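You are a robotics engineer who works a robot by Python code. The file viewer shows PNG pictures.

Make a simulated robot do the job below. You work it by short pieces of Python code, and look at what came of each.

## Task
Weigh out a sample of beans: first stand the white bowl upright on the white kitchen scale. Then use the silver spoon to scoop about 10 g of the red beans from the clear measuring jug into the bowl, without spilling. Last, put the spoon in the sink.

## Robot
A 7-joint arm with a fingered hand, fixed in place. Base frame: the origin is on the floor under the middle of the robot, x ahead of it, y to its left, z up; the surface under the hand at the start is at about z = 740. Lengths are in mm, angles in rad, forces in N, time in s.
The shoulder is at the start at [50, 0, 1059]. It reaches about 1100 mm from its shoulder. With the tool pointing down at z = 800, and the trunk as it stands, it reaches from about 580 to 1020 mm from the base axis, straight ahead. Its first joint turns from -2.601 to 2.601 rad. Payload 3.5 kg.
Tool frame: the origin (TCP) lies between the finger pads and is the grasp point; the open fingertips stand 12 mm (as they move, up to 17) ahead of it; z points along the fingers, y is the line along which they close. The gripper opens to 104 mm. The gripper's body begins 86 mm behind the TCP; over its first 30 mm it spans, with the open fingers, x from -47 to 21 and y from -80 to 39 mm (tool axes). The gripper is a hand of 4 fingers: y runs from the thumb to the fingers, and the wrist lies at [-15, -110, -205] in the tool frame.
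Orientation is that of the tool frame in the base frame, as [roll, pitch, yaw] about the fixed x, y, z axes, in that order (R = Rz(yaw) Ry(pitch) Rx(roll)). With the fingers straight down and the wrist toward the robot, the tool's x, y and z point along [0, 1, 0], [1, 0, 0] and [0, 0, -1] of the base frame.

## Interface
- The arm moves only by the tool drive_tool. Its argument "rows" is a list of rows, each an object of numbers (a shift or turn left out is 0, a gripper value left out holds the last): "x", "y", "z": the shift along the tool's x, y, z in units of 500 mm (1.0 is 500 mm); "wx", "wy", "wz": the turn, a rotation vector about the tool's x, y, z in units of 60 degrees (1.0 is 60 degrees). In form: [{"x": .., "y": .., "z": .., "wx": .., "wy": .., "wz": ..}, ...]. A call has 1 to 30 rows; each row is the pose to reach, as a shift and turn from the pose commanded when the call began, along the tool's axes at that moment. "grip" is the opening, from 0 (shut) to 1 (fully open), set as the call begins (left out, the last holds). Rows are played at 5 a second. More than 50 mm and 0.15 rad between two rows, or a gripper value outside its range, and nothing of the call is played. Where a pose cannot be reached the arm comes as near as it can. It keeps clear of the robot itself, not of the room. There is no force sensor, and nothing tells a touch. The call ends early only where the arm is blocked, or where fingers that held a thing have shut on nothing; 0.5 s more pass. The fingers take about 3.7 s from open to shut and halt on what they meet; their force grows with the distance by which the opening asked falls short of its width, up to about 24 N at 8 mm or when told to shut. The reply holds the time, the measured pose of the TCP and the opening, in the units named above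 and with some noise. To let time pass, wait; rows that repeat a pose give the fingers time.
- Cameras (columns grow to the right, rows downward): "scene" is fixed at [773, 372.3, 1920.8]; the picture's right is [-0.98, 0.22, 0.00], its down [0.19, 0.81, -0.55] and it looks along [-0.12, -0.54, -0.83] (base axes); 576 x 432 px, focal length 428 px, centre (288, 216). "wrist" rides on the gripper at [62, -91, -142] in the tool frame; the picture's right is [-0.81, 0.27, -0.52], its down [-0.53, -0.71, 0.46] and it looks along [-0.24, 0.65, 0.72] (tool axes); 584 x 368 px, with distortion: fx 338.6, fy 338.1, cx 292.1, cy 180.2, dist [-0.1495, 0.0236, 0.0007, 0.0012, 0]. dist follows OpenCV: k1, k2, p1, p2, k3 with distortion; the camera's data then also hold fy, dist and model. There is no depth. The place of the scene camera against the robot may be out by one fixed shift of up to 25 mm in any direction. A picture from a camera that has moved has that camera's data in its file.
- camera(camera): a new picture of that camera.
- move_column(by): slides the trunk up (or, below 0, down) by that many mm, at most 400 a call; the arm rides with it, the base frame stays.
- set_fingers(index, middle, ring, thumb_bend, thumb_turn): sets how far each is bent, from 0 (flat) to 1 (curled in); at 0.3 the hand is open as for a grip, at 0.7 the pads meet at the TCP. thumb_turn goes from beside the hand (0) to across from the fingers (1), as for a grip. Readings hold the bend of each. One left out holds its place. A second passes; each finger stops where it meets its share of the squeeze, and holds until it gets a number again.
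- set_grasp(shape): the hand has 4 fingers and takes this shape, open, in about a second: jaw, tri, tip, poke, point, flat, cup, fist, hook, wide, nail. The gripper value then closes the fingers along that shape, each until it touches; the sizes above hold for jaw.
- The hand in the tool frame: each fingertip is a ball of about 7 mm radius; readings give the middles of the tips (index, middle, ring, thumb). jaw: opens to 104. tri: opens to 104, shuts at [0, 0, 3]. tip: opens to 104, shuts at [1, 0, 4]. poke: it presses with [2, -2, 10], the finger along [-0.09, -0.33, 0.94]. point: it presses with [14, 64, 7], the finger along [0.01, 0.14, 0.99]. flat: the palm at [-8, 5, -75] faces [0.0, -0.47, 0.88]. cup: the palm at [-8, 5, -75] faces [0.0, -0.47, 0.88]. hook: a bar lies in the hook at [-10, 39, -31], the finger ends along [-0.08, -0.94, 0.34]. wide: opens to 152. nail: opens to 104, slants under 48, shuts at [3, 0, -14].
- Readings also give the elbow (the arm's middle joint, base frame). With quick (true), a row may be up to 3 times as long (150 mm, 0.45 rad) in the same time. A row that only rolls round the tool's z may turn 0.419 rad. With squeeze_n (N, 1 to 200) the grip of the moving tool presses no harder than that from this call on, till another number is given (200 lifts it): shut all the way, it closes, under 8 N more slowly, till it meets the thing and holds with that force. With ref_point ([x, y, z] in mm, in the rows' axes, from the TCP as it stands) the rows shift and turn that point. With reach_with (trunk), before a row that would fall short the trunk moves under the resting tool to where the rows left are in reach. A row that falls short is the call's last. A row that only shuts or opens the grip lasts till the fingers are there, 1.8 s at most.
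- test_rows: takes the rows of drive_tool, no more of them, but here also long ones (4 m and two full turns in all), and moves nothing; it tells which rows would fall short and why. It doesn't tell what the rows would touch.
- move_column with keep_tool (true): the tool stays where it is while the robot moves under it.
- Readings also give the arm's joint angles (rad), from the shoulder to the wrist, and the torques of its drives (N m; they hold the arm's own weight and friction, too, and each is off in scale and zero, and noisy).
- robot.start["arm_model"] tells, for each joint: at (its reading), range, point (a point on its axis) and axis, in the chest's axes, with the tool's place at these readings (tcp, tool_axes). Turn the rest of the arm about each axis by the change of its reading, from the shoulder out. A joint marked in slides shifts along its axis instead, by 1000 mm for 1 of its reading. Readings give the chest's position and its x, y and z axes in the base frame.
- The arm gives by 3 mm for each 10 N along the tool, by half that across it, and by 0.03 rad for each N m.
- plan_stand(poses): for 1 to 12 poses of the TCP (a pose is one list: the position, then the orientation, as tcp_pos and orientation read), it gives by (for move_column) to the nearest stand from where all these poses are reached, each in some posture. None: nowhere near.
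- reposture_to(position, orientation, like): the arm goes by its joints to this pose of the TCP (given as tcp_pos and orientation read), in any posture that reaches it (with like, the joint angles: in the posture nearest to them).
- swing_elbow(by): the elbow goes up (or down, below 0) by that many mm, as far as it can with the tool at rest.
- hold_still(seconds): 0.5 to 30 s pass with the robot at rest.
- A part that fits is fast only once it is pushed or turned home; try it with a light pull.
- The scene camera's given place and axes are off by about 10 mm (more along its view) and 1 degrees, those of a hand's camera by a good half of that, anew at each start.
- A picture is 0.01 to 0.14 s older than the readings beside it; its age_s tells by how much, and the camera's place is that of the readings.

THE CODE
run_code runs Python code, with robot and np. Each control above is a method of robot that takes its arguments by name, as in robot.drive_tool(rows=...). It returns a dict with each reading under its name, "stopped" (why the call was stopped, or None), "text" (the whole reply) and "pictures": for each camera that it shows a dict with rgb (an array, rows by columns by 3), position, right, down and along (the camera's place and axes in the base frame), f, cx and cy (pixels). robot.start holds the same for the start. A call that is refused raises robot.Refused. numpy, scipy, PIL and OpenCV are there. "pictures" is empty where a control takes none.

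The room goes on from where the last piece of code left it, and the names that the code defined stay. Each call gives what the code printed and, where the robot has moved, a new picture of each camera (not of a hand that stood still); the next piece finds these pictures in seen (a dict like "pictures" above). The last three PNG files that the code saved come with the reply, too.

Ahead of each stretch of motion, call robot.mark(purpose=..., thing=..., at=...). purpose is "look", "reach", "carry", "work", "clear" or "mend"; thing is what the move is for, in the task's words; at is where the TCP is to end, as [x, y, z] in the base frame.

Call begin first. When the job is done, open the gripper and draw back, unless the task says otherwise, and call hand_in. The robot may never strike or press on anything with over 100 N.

Request:
begin()

```text
The code runs in /workdir/runs/start0.
time_s: 0.0
tcp_pos: [414.7, -503.5, 1256.7]
orientation: [-3.14, 0.0, 1.571]
grip_width: 103.9
shape: jaw
bend: [0.3, 0.3, 0.3, 0.3, 0.97]
fingertips: [[6.2, 58.0, 3.4], [-10.2, 59.5, 3.6], [-27.5, 58.8, 0.8], [0.2, -58.8, 2.3]]
joint angles: [1.115, 2.18, 0.178, 0.127, 0.59, -1.813, -0.86]
joint torques: [0.46, 16.88, 23.02, 14.86, 0.64, 0.46, -0.19]
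elbow: [270.0, -443.4, 1406.3]
trunk travel left (down, up): [-544.0, 166.0]
chest position: [-0.3, 0.2, 1058.0]
chest axes: [[1.0, 0.0, 0.0007], [0.0, 1.0, 0.0004], [-0.0007, -0.0004, 1.0]]
at 0 s; pictures: scene, wrist
```

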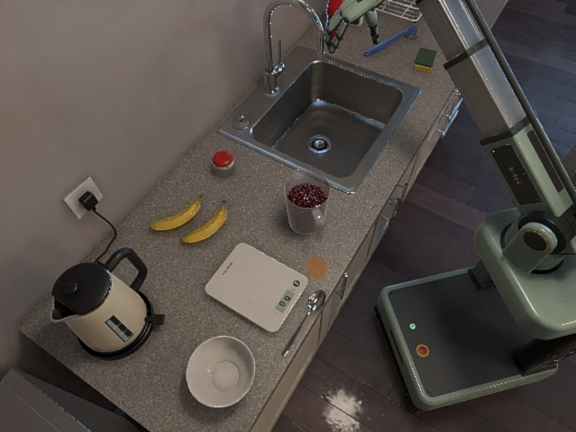

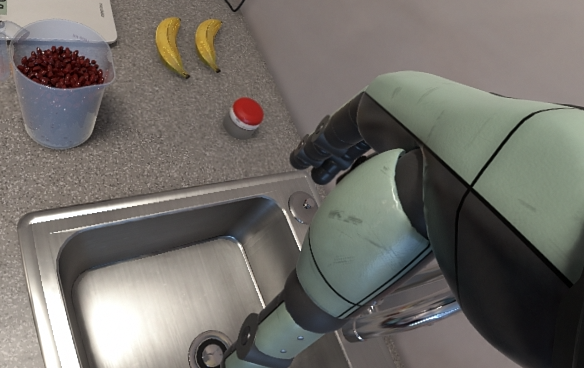

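```python
import json
from PIL import Image
s=robot.start
for k,v in s.items():
    if k not in('pictures','text'): print(k,v)
for c,p in s['pictures'].items():
    print(c,{k:v for k,v in p.items() if k!='rgb'})
im=Image.fromarray(s['pictures']['scene']['rgb'])
im.resize((1728,1296),Image.LANCZOS).save('a.png')
im.crop((170,160,370,420)).resize((1000,1300),Image.LANCZOS).save('b.png')
Image.fromarray(s['pictures']['wrist']['rgb']).resize((1752,1104),Image.LANCZOS).save('c.png')
print([m for m in dir(robot) if not m.startswith('_')])
```

```text
stopped None
time_s 0.0
tcp_pos [414.7, -503.5, 1256.7]
orientation [-3.14, 0.0, 1.571]
grip_width 103.9
shape jaw
bend [0.3, 0.3, 0.3, 0.3, 0.97]
fingertips [[6.2, 58.0, 3.4], [-10.2, 59.5, 3.6], [-27.5, 58.8, 0.8], [0.2, -58.8, 2.3]]
joint angles [1.115, 2.18, 0.178, 0.127, 0.59, -1.813, -0.86]
joint torques [0.46, 16.88, 23.02, 14.86, 0.64, 0.46, -0.19]
elbow [270.0, -443.4, 1406.3]
trunk travel left (down, up) [-544.0, 166.0]
chest position [-0.3, 0.2, 1058.0]
chest axes [[1.0, 0.0, 0.0007], [0.0, 1.0, 0.0004], [-0.0007, -0.0004, 1.0]]
arm_model {'at': [1.11457, 2.18044, 0.17733, 0.12811, 0.58992, -1.81305, -0.86062], 'range': [[-2.56563, 2.56563], [0.66323, 2.40855], [0.0, 0.24435], [0.0, 0.24435], [-2.86234, 2.86234], [-2.00713, 2.00713], [-3.00197, 3.00197]], 'point': [[50.7, 0.4, -129.4], [50.7, 0.4, 0.6], [216.1, -336.0, 262.4], [269.6, -444.9, 347.2], [269.6, -444.9, 347.2], [305.8, -518.5, 404.5], [344.9, -518.6, 352.5]], 'axis': [[-0.0007, -0.0004, -1.0], [-0.8977, -0.4406, 0.0008], [0.3616, -0.7358, 0.5726], [0.3616, -0.7358, 0.5726], [0.3616, -0.7358, 0.5726], [-0.6059, -0.6522, -0.4554], [0.6012, -0.0005, -0.7991]], 'slides': [False, False, True, True, False, False, False], 'tcp': [416.1, -503.6, 199.1], 'tool_axes':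 [[0.0, 1.0, -0.0005], [1.0, 0.0, -0.0008], [-0.0008, -0.0005, -1.0]]}
scene {'position': array([ 773. ,  372.3, 1920.8]), 'right': array([-0.9751,  0.2218,  0.    ]), 'down': array([ 0.1851,  0.8138, -0.5509]), 'along': array([-0.1222, -0.5372, -0.8346]), 'f': 427.8, 'cx': 288.0, 'cy': 216.0, 'age_s': 0.088}
wrist {'position': array([ 321.7, -442.7, 1397.9]), 'right': array([ 0.2754, -0.8108,  0.5165]), 'down': array([-0.7118, -0.5331, -0.4573]), 'along': array([ 0.6461, -0.2417, -0.7239]), 'f': 338.6, 'cx': 292.1, 'cy': 180.2, 'fy': 338.1, 'dist': array([-0.1495,  0.0236,  0.0007,  0.0012,  0.    ]), 'model': 'radial', 'age_s': 0.033}
['Refused', 'start']
at 0 s; pictures: a.png, b.png, c.png
```

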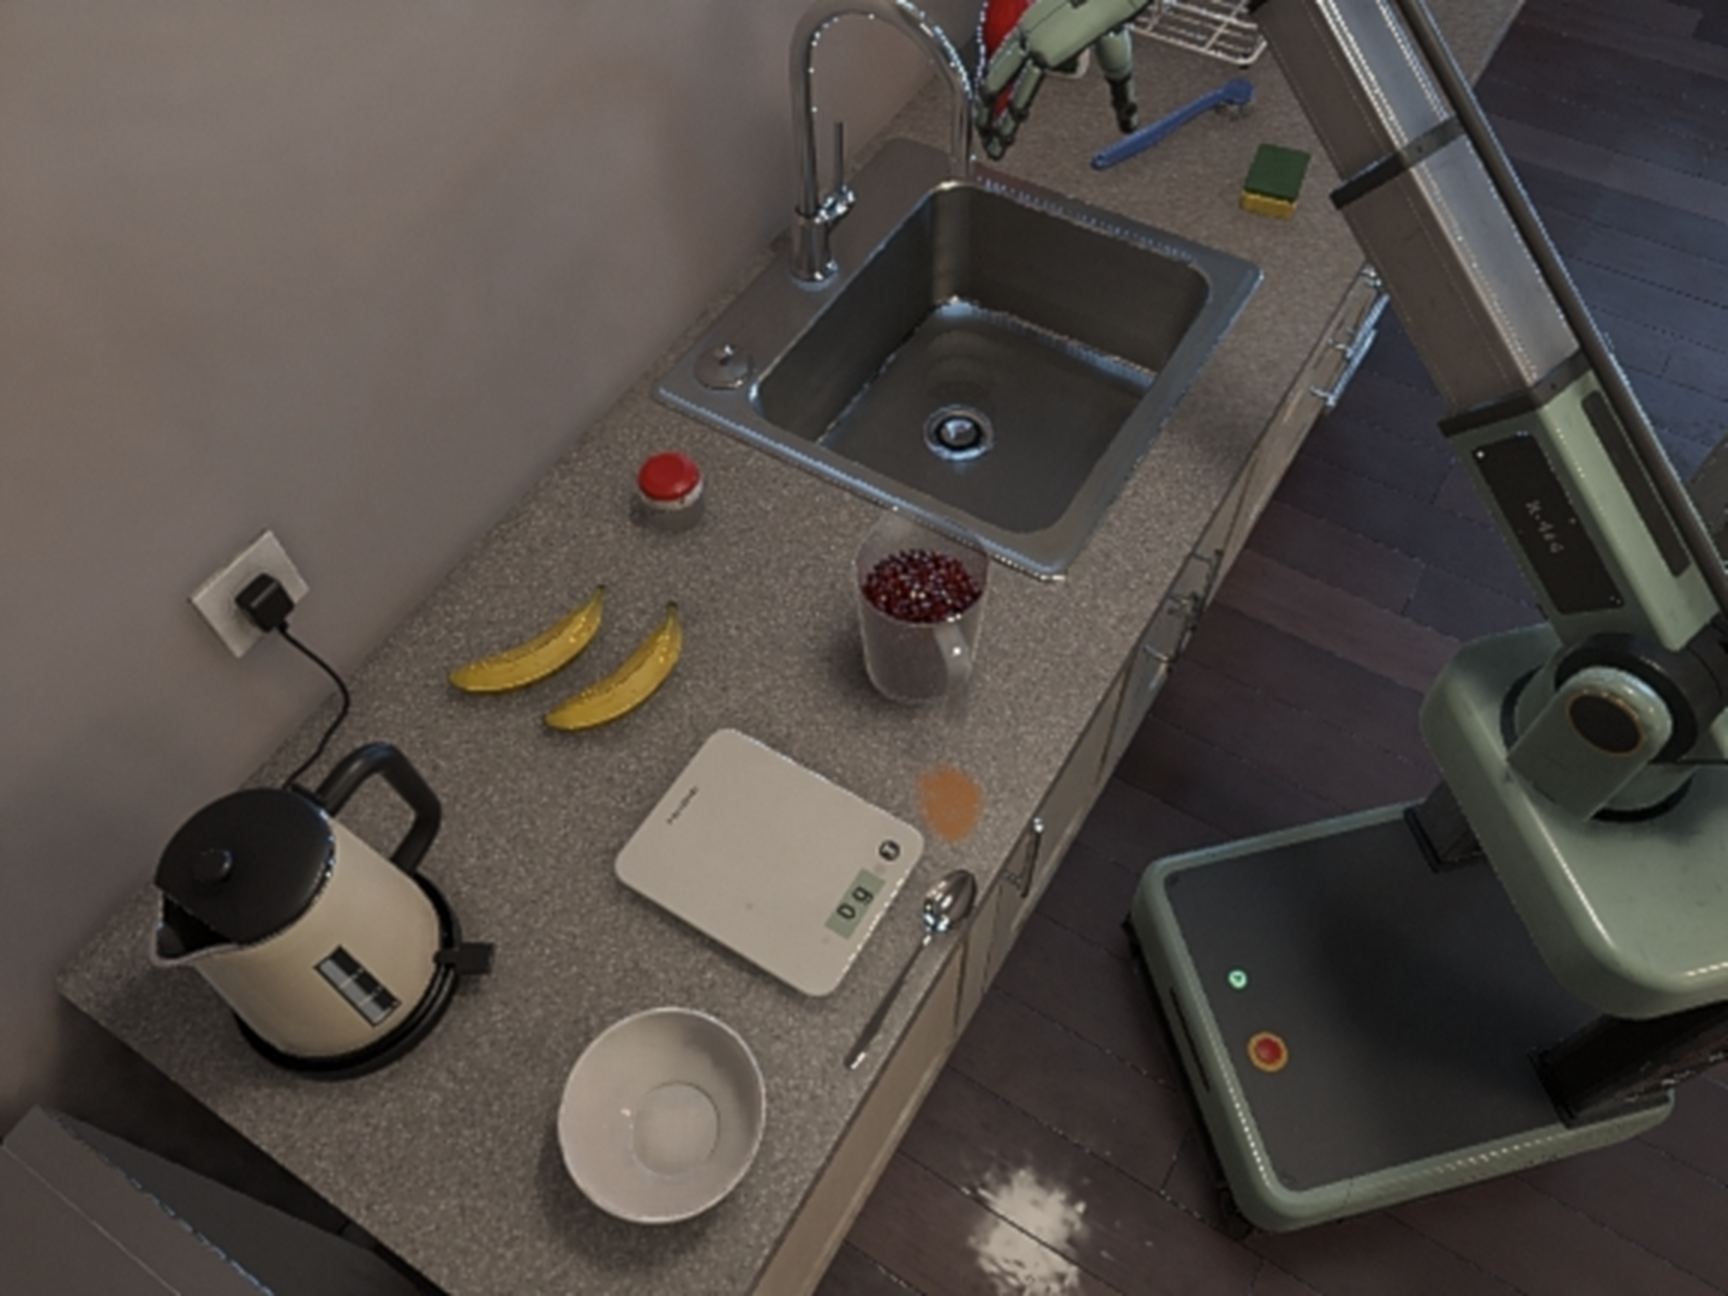

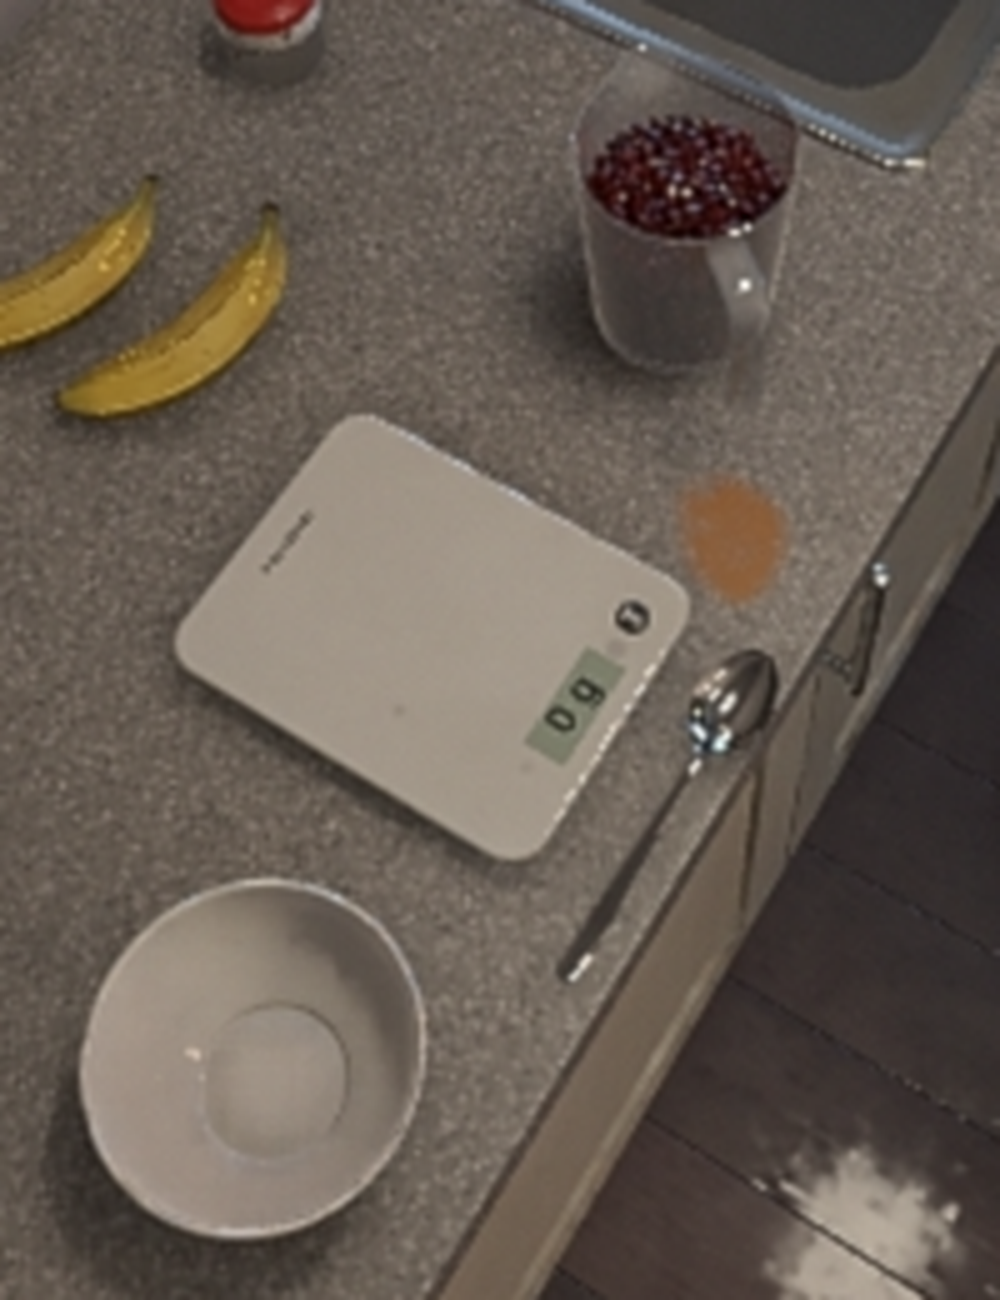

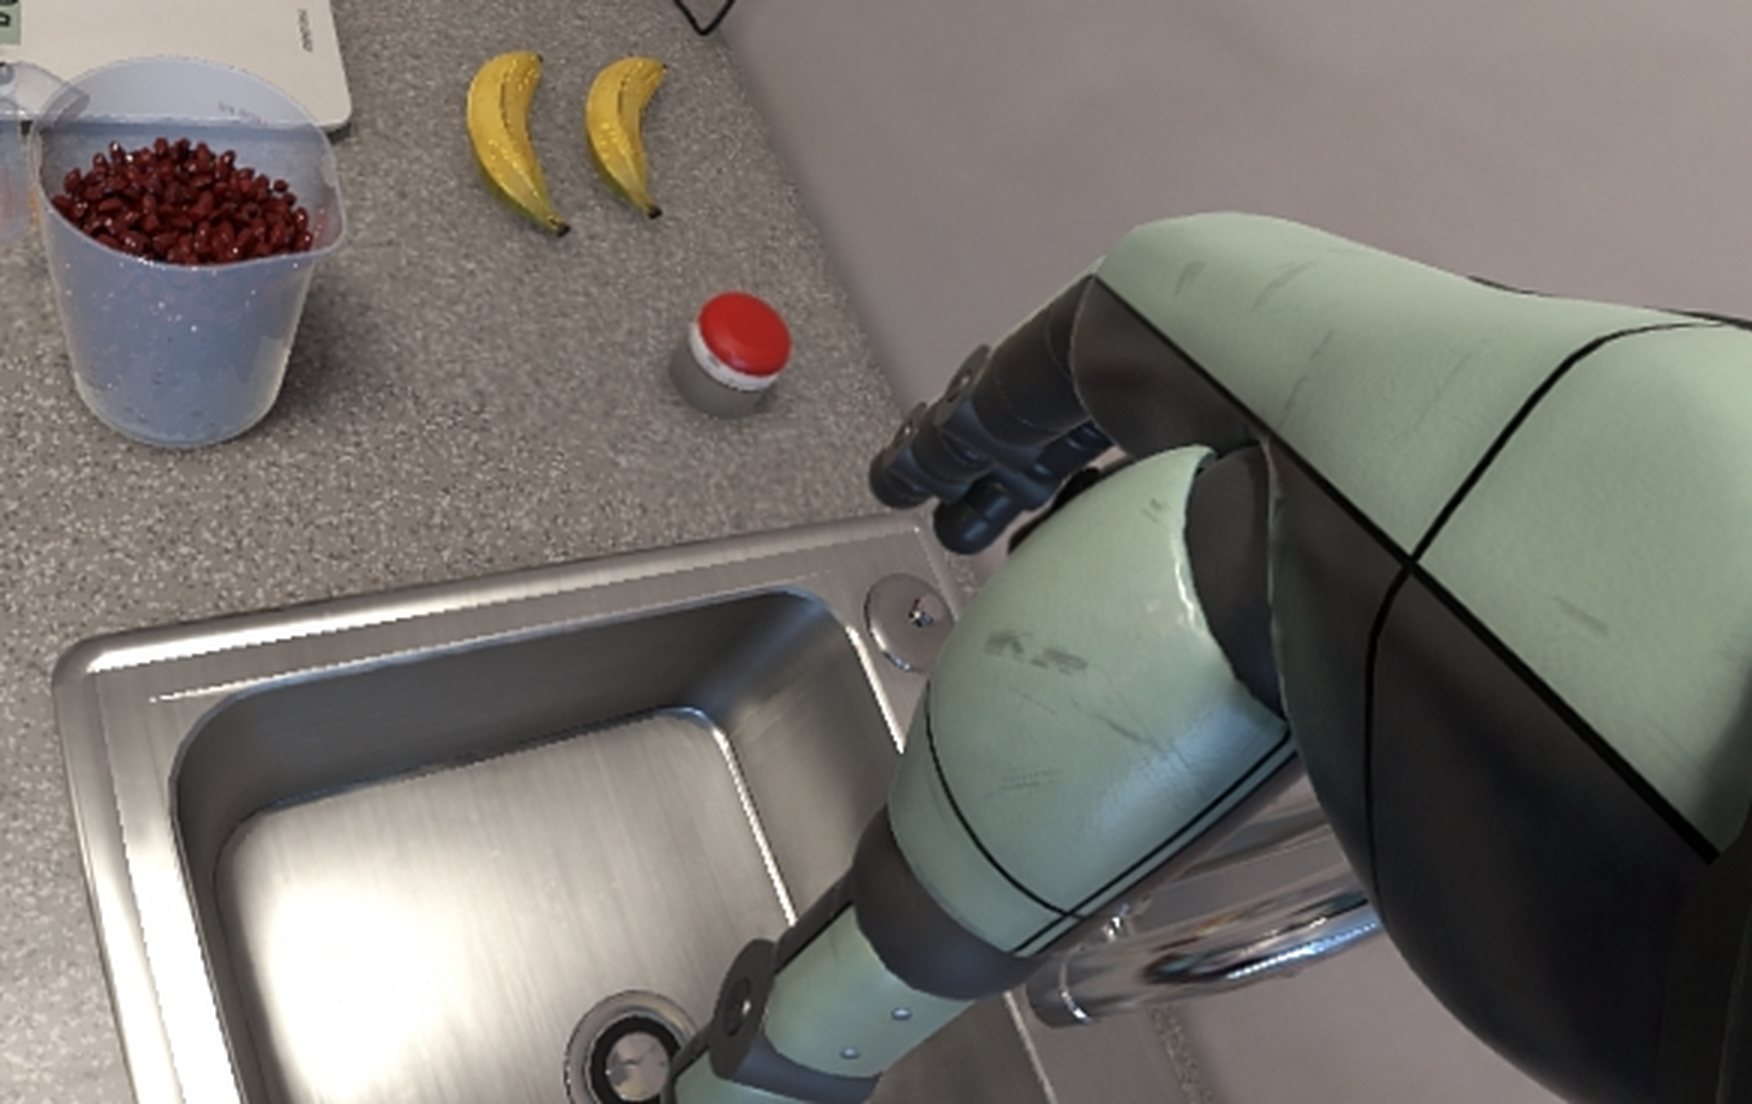

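```python
import cv2
from scipy.spatial.transform import Rotation as Rot
np.set_printoptions(precision=3,suppress=True,linewidth=150)
def K(p): return np.array([[p['f'],0,p['cx']],[0,p.get('fy',p['f']),p['cy']],[0,0,1.]])
def ray(p,u,v):
    if 'dist' in p:
        x,y=cv2.undistortPointsIter(np.array([[[u,v]]],float),K(p),np.array(p['dist'],float),None,None,(3,100,1e-9))[0,0]
    else: x,y=(u-p['cx'])/p['f'],(v-p['cy'])/p['f']
    d=x*np.array(p['right'])+y*np.array(p['down'])+np.array(p['along'])
    return np.array(p['position'],float),d/np.linalg.norm(d)
def onz(p,u,v,z):
    o,d=ray(p,u,v); return o+d*(z-o[2])/d[2]
def proj(p,P):
    P=np.atleast_2d(P).astype(float)
    M=np.array([p['right'],p['down'],p['along']])
    c=(P-p['position'])@M.T
    return cv2.projectPoints(c,np.zeros(3),np.zeros(3),K(p),np.array(p.get('dist',np.zeros(5)),float))[0][:,0]
def tri(*obs):
    A=np.zeros((3,3));b=np.zeros(3);R=[ray(*o) for o in obs]
    for o,d in R:
        M=np.eye(3)-np.outer(d,d);A+=M;b+=M@o
    X=np.linalg.solve(A,b)
    return X,[round(float(np.linalg.norm(np.cross(X-o,d))),1) for o,d in R]
def snap(c,n=6):
    ps=[robot.camera(camera=c)['pictures'][c] for i in range(n)]
    p=dict(ps[-1]); p['rgb']=np.mean([q['rgb'] for q in ps],0).round().astype(np.uint8)
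    for k in('position','right','down','along'): p[k]=np.mean([q[k] for q in ps],0)
    return p
from PIL import ImageDraw
def zoom(p,box,name,sc=None,pts=None,gain=1.0,grid=10):
    x0,y0,x1,y1=box
    if sc is None: sc=max(1,int(1300/max(x1-x0,y1-y0)))
    a=np.clip(p['rgb'].astype(float)*gain,0,255).astype(np.uint8)
    im=Image.fromarray(a).crop(box).resize(((x1-x0)*sc,(y1-y0)*sc),Image.BICUBIC)
    d=ImageDraw.Draw(im)
    for x in range((x0//grid+1)*grid,x1,grid):
        X=(x-x0+.5)*sc; d.line([X,0,X,8],fill='yellow'); d.text((X-8,9),str(x),fill='yellow')
    for y in range((y0//grid+1)*grid,y1,grid):
        Y=(y-y0+.5)*sc; d.line([0,Y,8,Y],fill='yellow'); d.text((10,Y-5),str(y),fill='yellow')
        for x in range((x0//grid+1)*grid,x1,grid):
            X=(x-x0+.5)*sc; d.ellipse([X-1,Y-1,X+1,Y+1],fill='yellow')
    if pts is not None:
        for u,v in pts:
            X=(u-x0+.5)*sc;Y=(v-y0+.5)*sc; d.ellipse([X-2,Y-2,X+2,Y+2],fill='lime')
    im.save(name)
S0=snap('scene',10);W0=snap('wrist',10)
print(robot.camera(camera='scene')['text'])
f=lambda x,y:(x/3-.33,y/3-.33)
for n,a,b in [('ban1',(601,589),(655,212)),('ban2',(672,605),(562,230)),('ban1b',(451,681),(665,66)),('ban2b',(546,720),(541,58)),('red',(668,474),(745,331)),('drain',(958,430),(637,1065)),('knob',(728,352),(920,612)),('logo',(682,805),(304,30))]:
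    print(n,tri((S0,*f(*a)),(W0,*f(*b))))
zoom(S0,(270,160,350,250),'a.png',gain=1.5)
zoom(S0,(260,275,345,370),'b.png',gain=1.5)
zoom(W0,(0,0,140,160),'c.png')
```

```text
taken
ban1 (array([ 855.056, -367.679,  953.728]), [2.2, 2.2])
ban2 (array([ 792.239, -333.077,  954.577]), [3.5, 3.5])
ban1b (array([ 998.183, -299.666,  953.461]), [0.9, 0.9])
ban2b (array([ 918.379, -238.269,  955.372]), [0.2, 0.2])
red (array([ 773.334, -459.459,  988.75 ]), [4.7, 4.7])
drain (array([ 429.453, -625.323,  796.913]), [4.5, 4.5])
knob (array([ 688.005, -633.728,  963.364]), [6.4, 6.4])
logo (array([ 812.926, -128.775,  954.775]), [3.1, 3.1])
at 0 s; pictures: a.png, b.png, c.png
```

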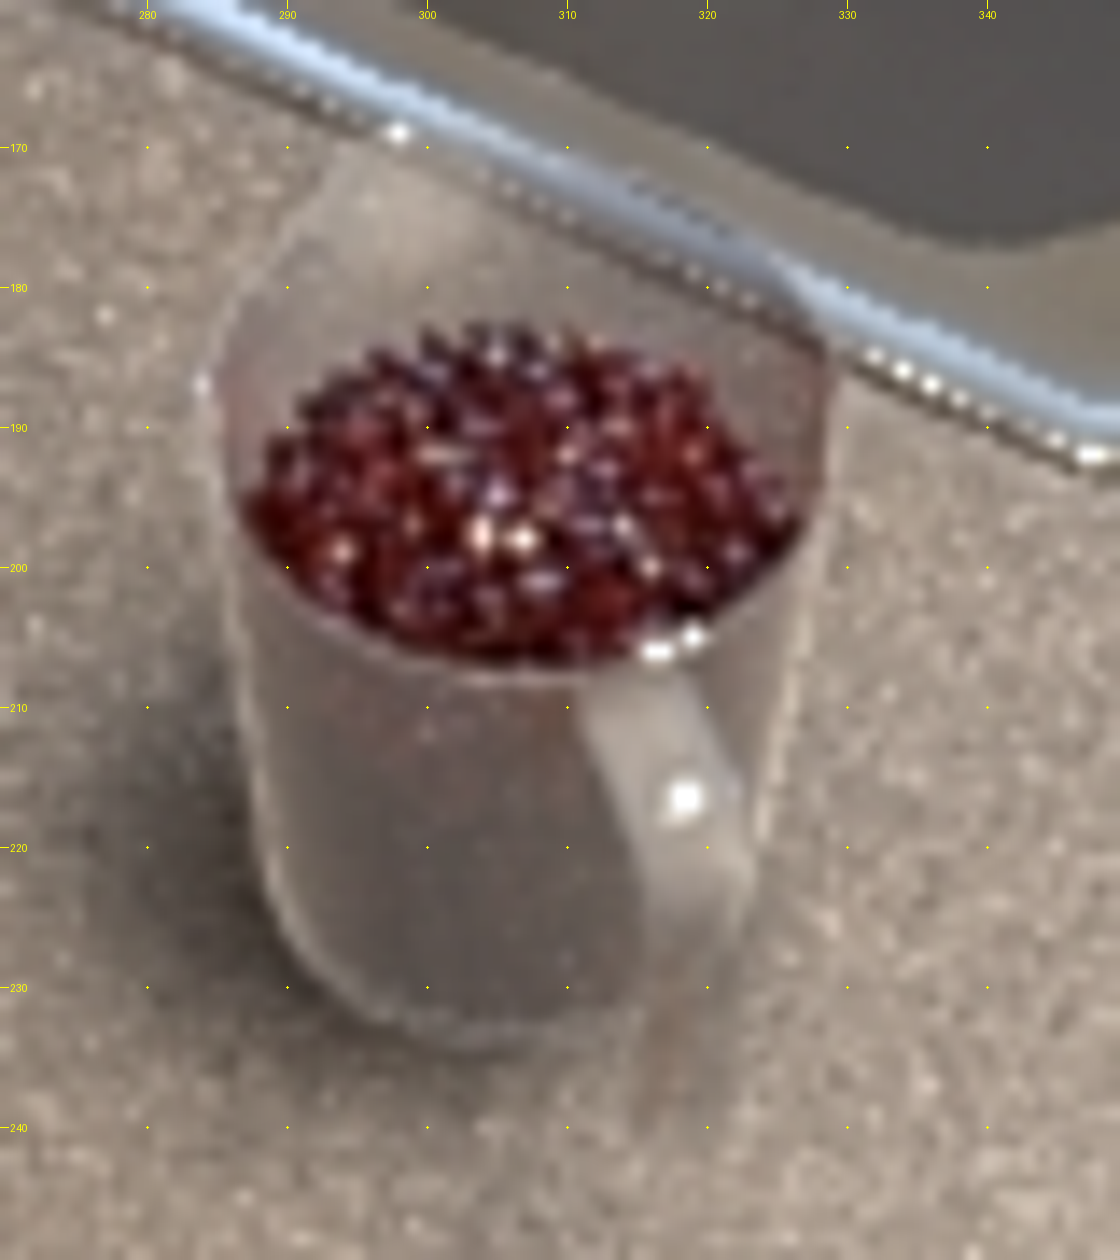

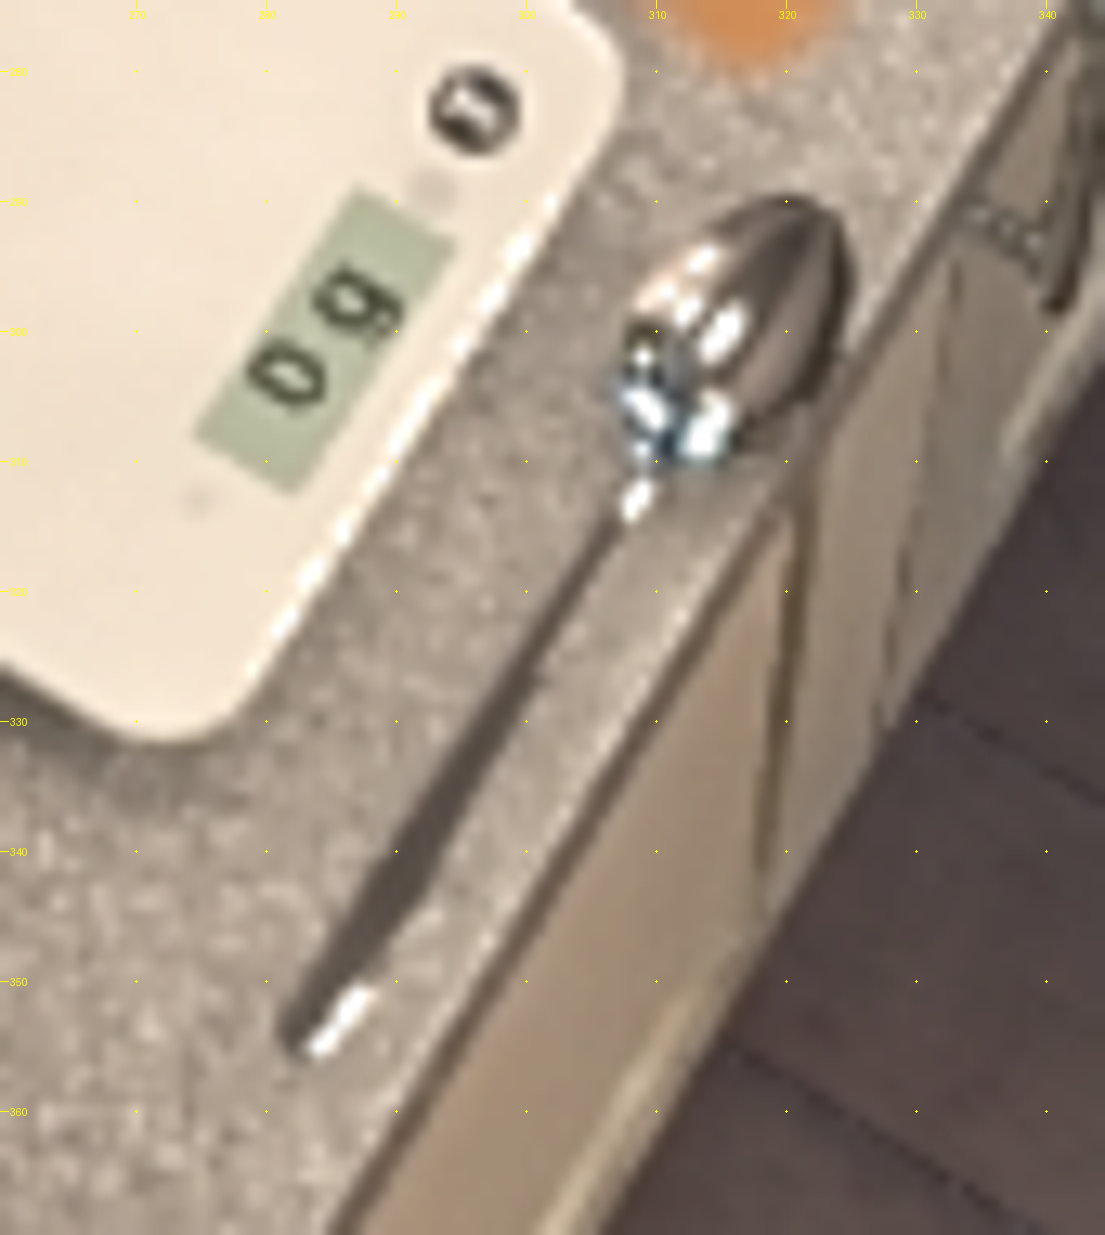

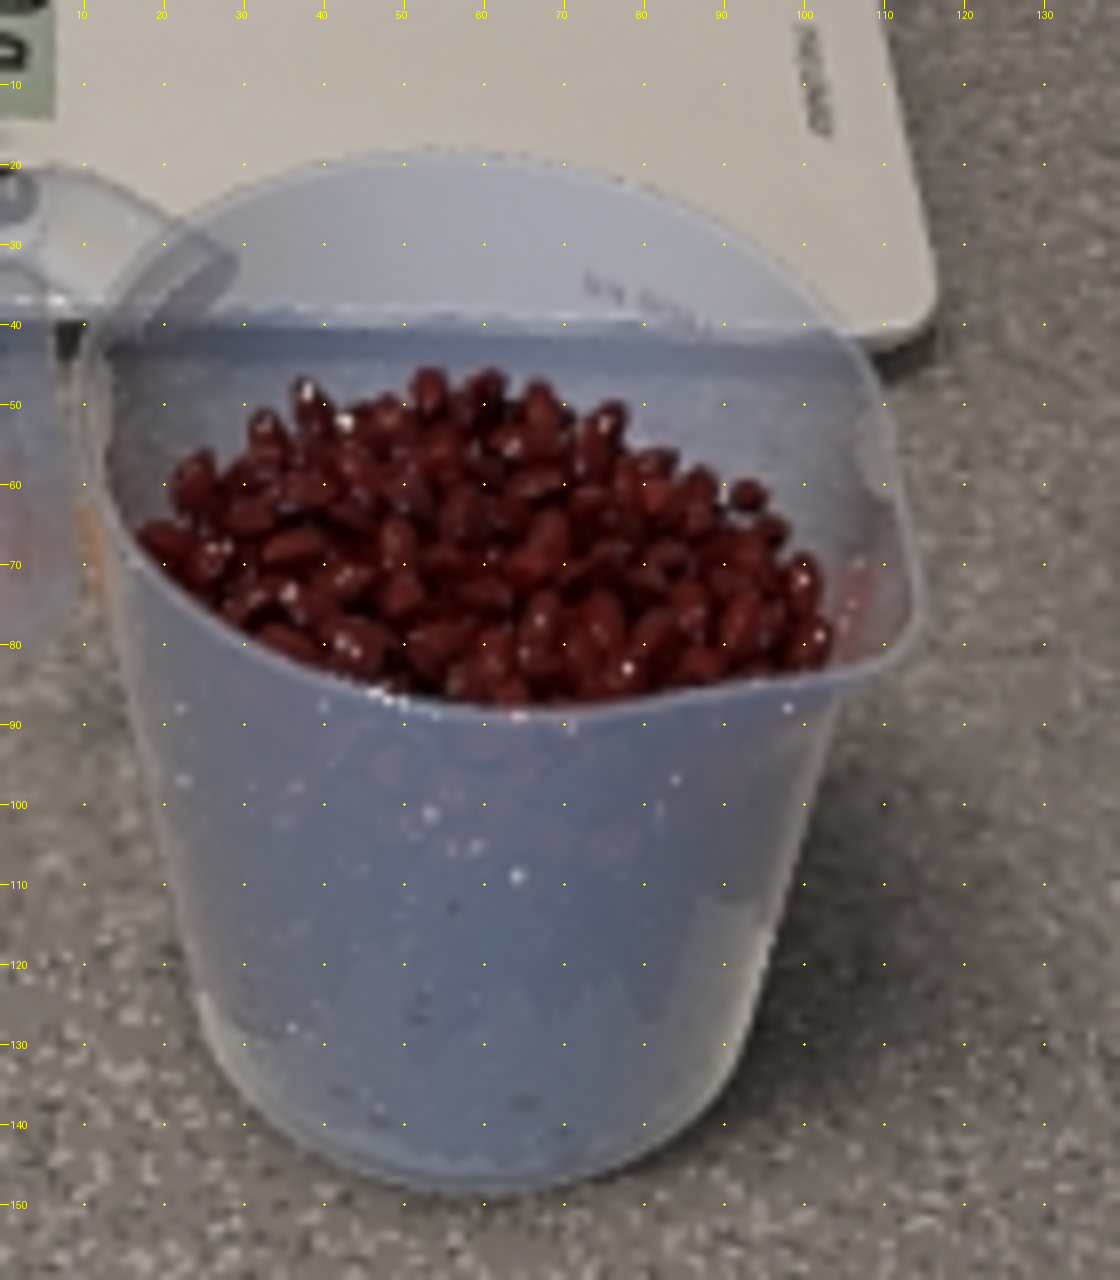

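```python
def ortho(p,z,x0,x1,y0,y1,res,name=None,gain=1.3,grid=50,pts=None):
    # picture: up=+x, left=+y
    xs=np.arange(x1,x0,-res);ys=np.arange(y1,y0,-res)
    X,Y=np.meshgrid(xs,ys,indexing='ij')
    P=np.stack([X.ravel(),Y.ravel(),np.full(X.size,z)],1)
    M=np.array([p['right'],p['down'],p['along']]);c=(P-p['position'])@M.T
    x=c[:,0]/c[:,2];y=c[:,1]/c[:,2];r2=x*x+y*y
    k1,k2,p1,p2,k3=p.get('dist',np.zeros(5))
    g=1+k1*r2+k2*r2*r2
    u=(x*g+2*p1*x*y+p2*(r2+2*x*x))*p['f']+p['cx'];v=(y*g+p1*(r2+2*y*y)+2*p2*x*y)*p.get('fy',p['f'])+p['cy']
    u[c[:,2]<=0]=-10
    a=cv2.remap(p['rgb'],u.reshape(X.shape).astype('f4'),v.reshape(X.shape).astype('f4'),cv2.INTER_CUBIC)
    if name:
        im=Image.fromarray(np.clip(a*gain,0,255).astype('u1'));d=ImageDraw.Draw(im)
        for x in np.arange(np.ceil(x0/grid)*grid,x1,grid):
            d.text((2,(x1-x)/res-5),str(int(x)),fill='yellow')
            for y in np.arange(np.ceil(y0/grid)*grid,y1,grid):
                U=(y1-y)/res;V=(x1-x)/res;d.ellipse([U-1,V-1,U+1,V+1],fill='yellow')
        for y in np.arange(np.ceil(y0/grid)*grid,y1,grid): d.text(((y1-y)/res-8,2),str(int(y)),fill='yellow')
        if pts is not None:
            for q in pts:
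                U=(y1-q[1])/res;V=(x1-q[0])/res;d.ellipse([U-2,V-2,U+2,V+2],fill='lime')
        im.save(name)
    return a
ortho(S0,935,100,1300,-1000,400,1,'a.png',grid=100);
zoom(S0,(175,325,265,420),'b.png',gain=1.4)
def Rm(r): return Rot.from_euler('xyz',r['orientation']).as_matrix()
tips=np.array(s['tcp_pos'])+np.array(s['fingertips'])@Rm(s).T
zoom(S0,(300,0,400,70),'c.png',pts=proj(S0,tips),gain=1.5)
print(proj(W0,tips))
```

```text
[[309.545 161.063]
 [329.983 173.405]
 [352.776 186.252]
 [256.366 350.05 ]]
at 0 s; pictures: a.png, b.png, c.png
```

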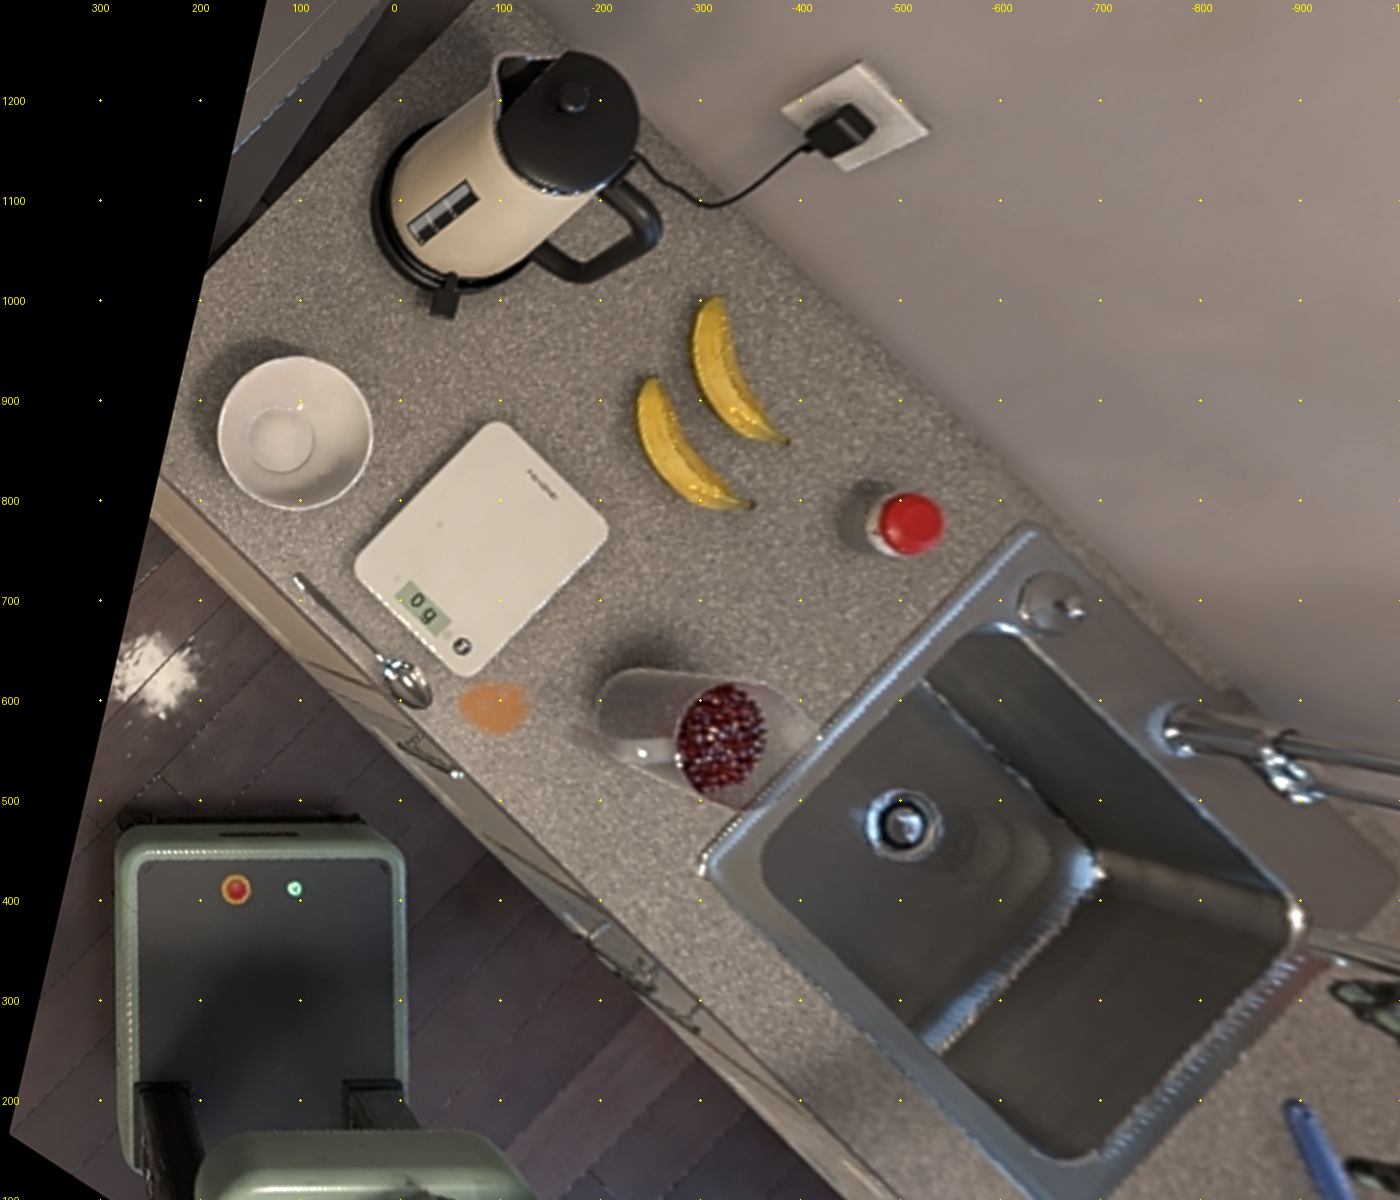

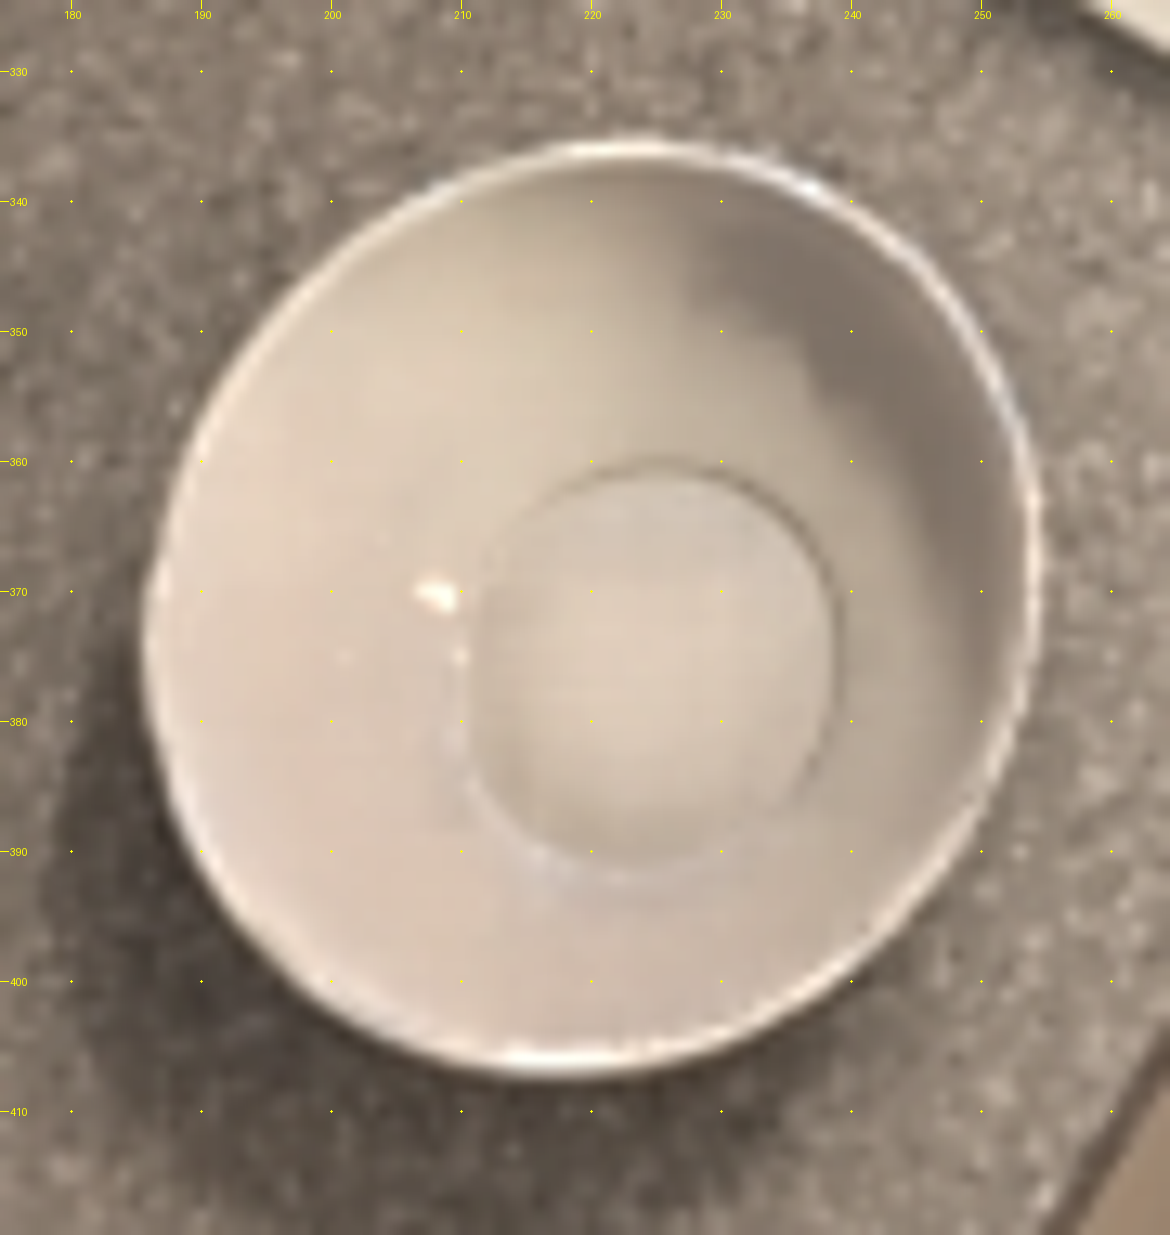

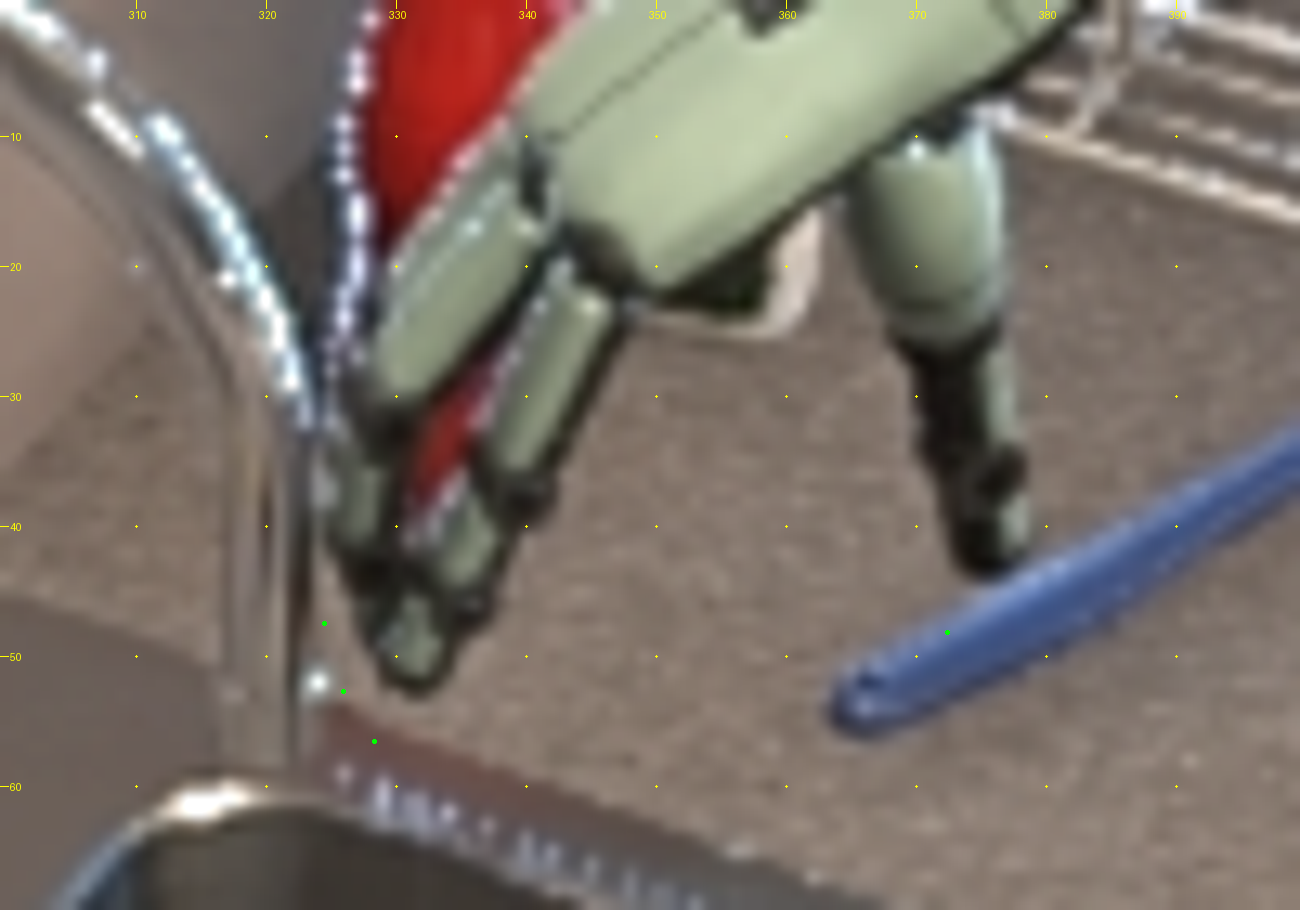

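```python
from scipy.spatial.transform import Slerp, RotationSpline
from scipy.interpolate import CubicSpline, PchipInterpolator
from scipy.optimize import least_squares
def Rt(head,tilt=0,pitch=0):
    # head: heading of tool y (deg); tilt: tool z leans toward the heading; pitch: about tool y
    h=np.radians(head);y=np.array([np.cos(h),np.sin(h),0]);z=np.array([0,0,-1.]);x=np.cross(y,z)
    return np.stack([x,y,z],1)@Rot.from_euler('x',-tilt,degrees=True).as_matrix()@Rot.from_euler('y',pitch,degrees=True).as_matrix()
CMD=[np.array(s['tcp_pos'],float),Rt(0)]
LAST=[s]
def torows(poses):
    p0,R0=CMD;rows=[]
    for p,R in poses:
        d=R0.T@(np.array(p)-p0)/500;w=Rot.from_matrix(R0.T@R).as_rotvec()/np.radians(60)
        rows.append(dict(zip(('x','y','z','wx','wy','wz'),map(float,(*d,*w)))))
    return rows
def path(wps,step=40,astep=0.11,ease=True,start=None,n=None):
    st=start or CMD
    P=np.array([st[0]]+[w[0] for w in wps],float);Rs=Rot.from_matrix([st[1]]+[w[1] for w in wps])
    seg=np.maximum(np.linalg.norm(np.diff(P,axis=0),axis=1)/step,(Rs[:-1].inv()*Rs[1:]).magnitude()/astep)+1e-6
    t=np.r_[0,np.cumsum(seg)];T=t[-1]
    fp=PchipInterpolator(t,P);fr=Slerp(t,Rs)
    N=n or int(np.ceil(T))+(2 if ease and T>1.5 else 0)
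    v=np.ones(N)
    if ease and N>=4: v[0]=v[-1]=.35;v[1]=v[-2]=.72
    u=np.minimum(np.cumsum(v)/v.sum()*T,T)
    return [(fp(a),fr(a).as_matrix()) for a in u]
def show(r):
    e=np.array(r['tcp_pos'])-CMD[0];a=Rot.from_matrix(CMD[1].T@Rm(r)).as_rotvec()
    print('t',r['time_s'],'stop',r['stopped'],'tcp',r['tcp_pos'],'err',e.round(1),np.degrees(a).round(2),'grip',r['grip_width'],'\n q',r['joint angles'],'tq',r['joint torques'],'chest',r['chest position'][2])
def play(poses,**kw):
    for i in range(0,len(poses),30):
        ch=poses[i:i+30]
        r=robot.drive_tool(rows=torows(ch),**kw);kw={}
        CMD[0],CMD[1]=np.array(ch[-1][0],float),ch[-1][1];LAST[0]=r
        show(r)
        if r['stopped']: print(r['text']);raise RuntimeError('stopped')
    return r
def test(poses): 
    k=max(1,int(np.ceil(len(poses)/30)));ps=poses[::-1][::k][::-1]
    print(robot.test_rows(rows=torows(ps))['text'])
print(Rt(0,20))
test(path([([500,-335,1240],Rt(-15)),([680,25,1170],Rt(-38,5)),([760,190,1100],Rt(-45,25)),([810,170,975],Rt(-45,30))]))
robot.mark(purpose='reach',thing='white bowl',at=[810,170,975])
r=play(path([([500,-335,1240],Rt(-15))]))
print(r['text'])
V=[(s,S0,W0)]
def view():
    V.append((LAST[0],snap('scene',6),snap('wrist',6)));return len(V)-1
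view()
zoom(V[1][2],(0,0,584,368),'a.png',sc=3,grid=50)
```

```text
[[ 0.     0.94   0.342]
 [ 1.     0.     0.   ]
 [ 0.     0.342 -0.94 ]]
every row is in reach
fingertips at the last pose, as now bent (base frame): [[851.0, 137.0, 1003.0], [840.0, 124.0, 1002.0], [827.0, 113.0, 1006.0], [775.0, 205.0, 945.0]]
t 2.1 stop None tcp [498.5, -336.6, 1241.9] err [-1.5 -1.6  1.9] [-0.15 -0.11 -0.06] grip 103.9 
 q [0.761, 2.264, 0.127, 0.08, 0.295, -1.672, -0.382] tq [0.69, 13.9, 25.09, 16.56, 0.48, 0.72, -0.23] chest 1058.0
time_s: 2.1
tcp_pos: [498.5, -336.6, 1241.9]
orientation: [3.139, 0.002, 1.31]
grip_width: 103.9
shape: jaw
bend: [0.3, 0.3, 0.3, 0.3, 0.97]
fingertips: [[6.2, 58.0, 3.4], [-10.2, 59.5, 3.6], [-27.5, 58.8, 0.8], [0.2, -58.8, 2.3]]
joint angles: [0.761, 2.264, 0.127, 0.08, 0.295, -1.672, -0.382]
joint torques: [0.69, 13.9, 25.09, 16.56, 0.48, 0.72, -0.23]
elbow: [330.8, -269.1, 1382.3]
joints allow a turn about the tool's z of: [1.571, -0.524]
trunk travel left (down, up): [-544.0, 166.0]
chest position: [-0.1, 0.5, 1058.0]
chest axes: [[1.0, 0.0, 0.0006], [0.0, 1.0, 0.0001], [-0.0006, -0.0001, 1.0]]
at 2 s; pictures: scene, wrist, a.png
```

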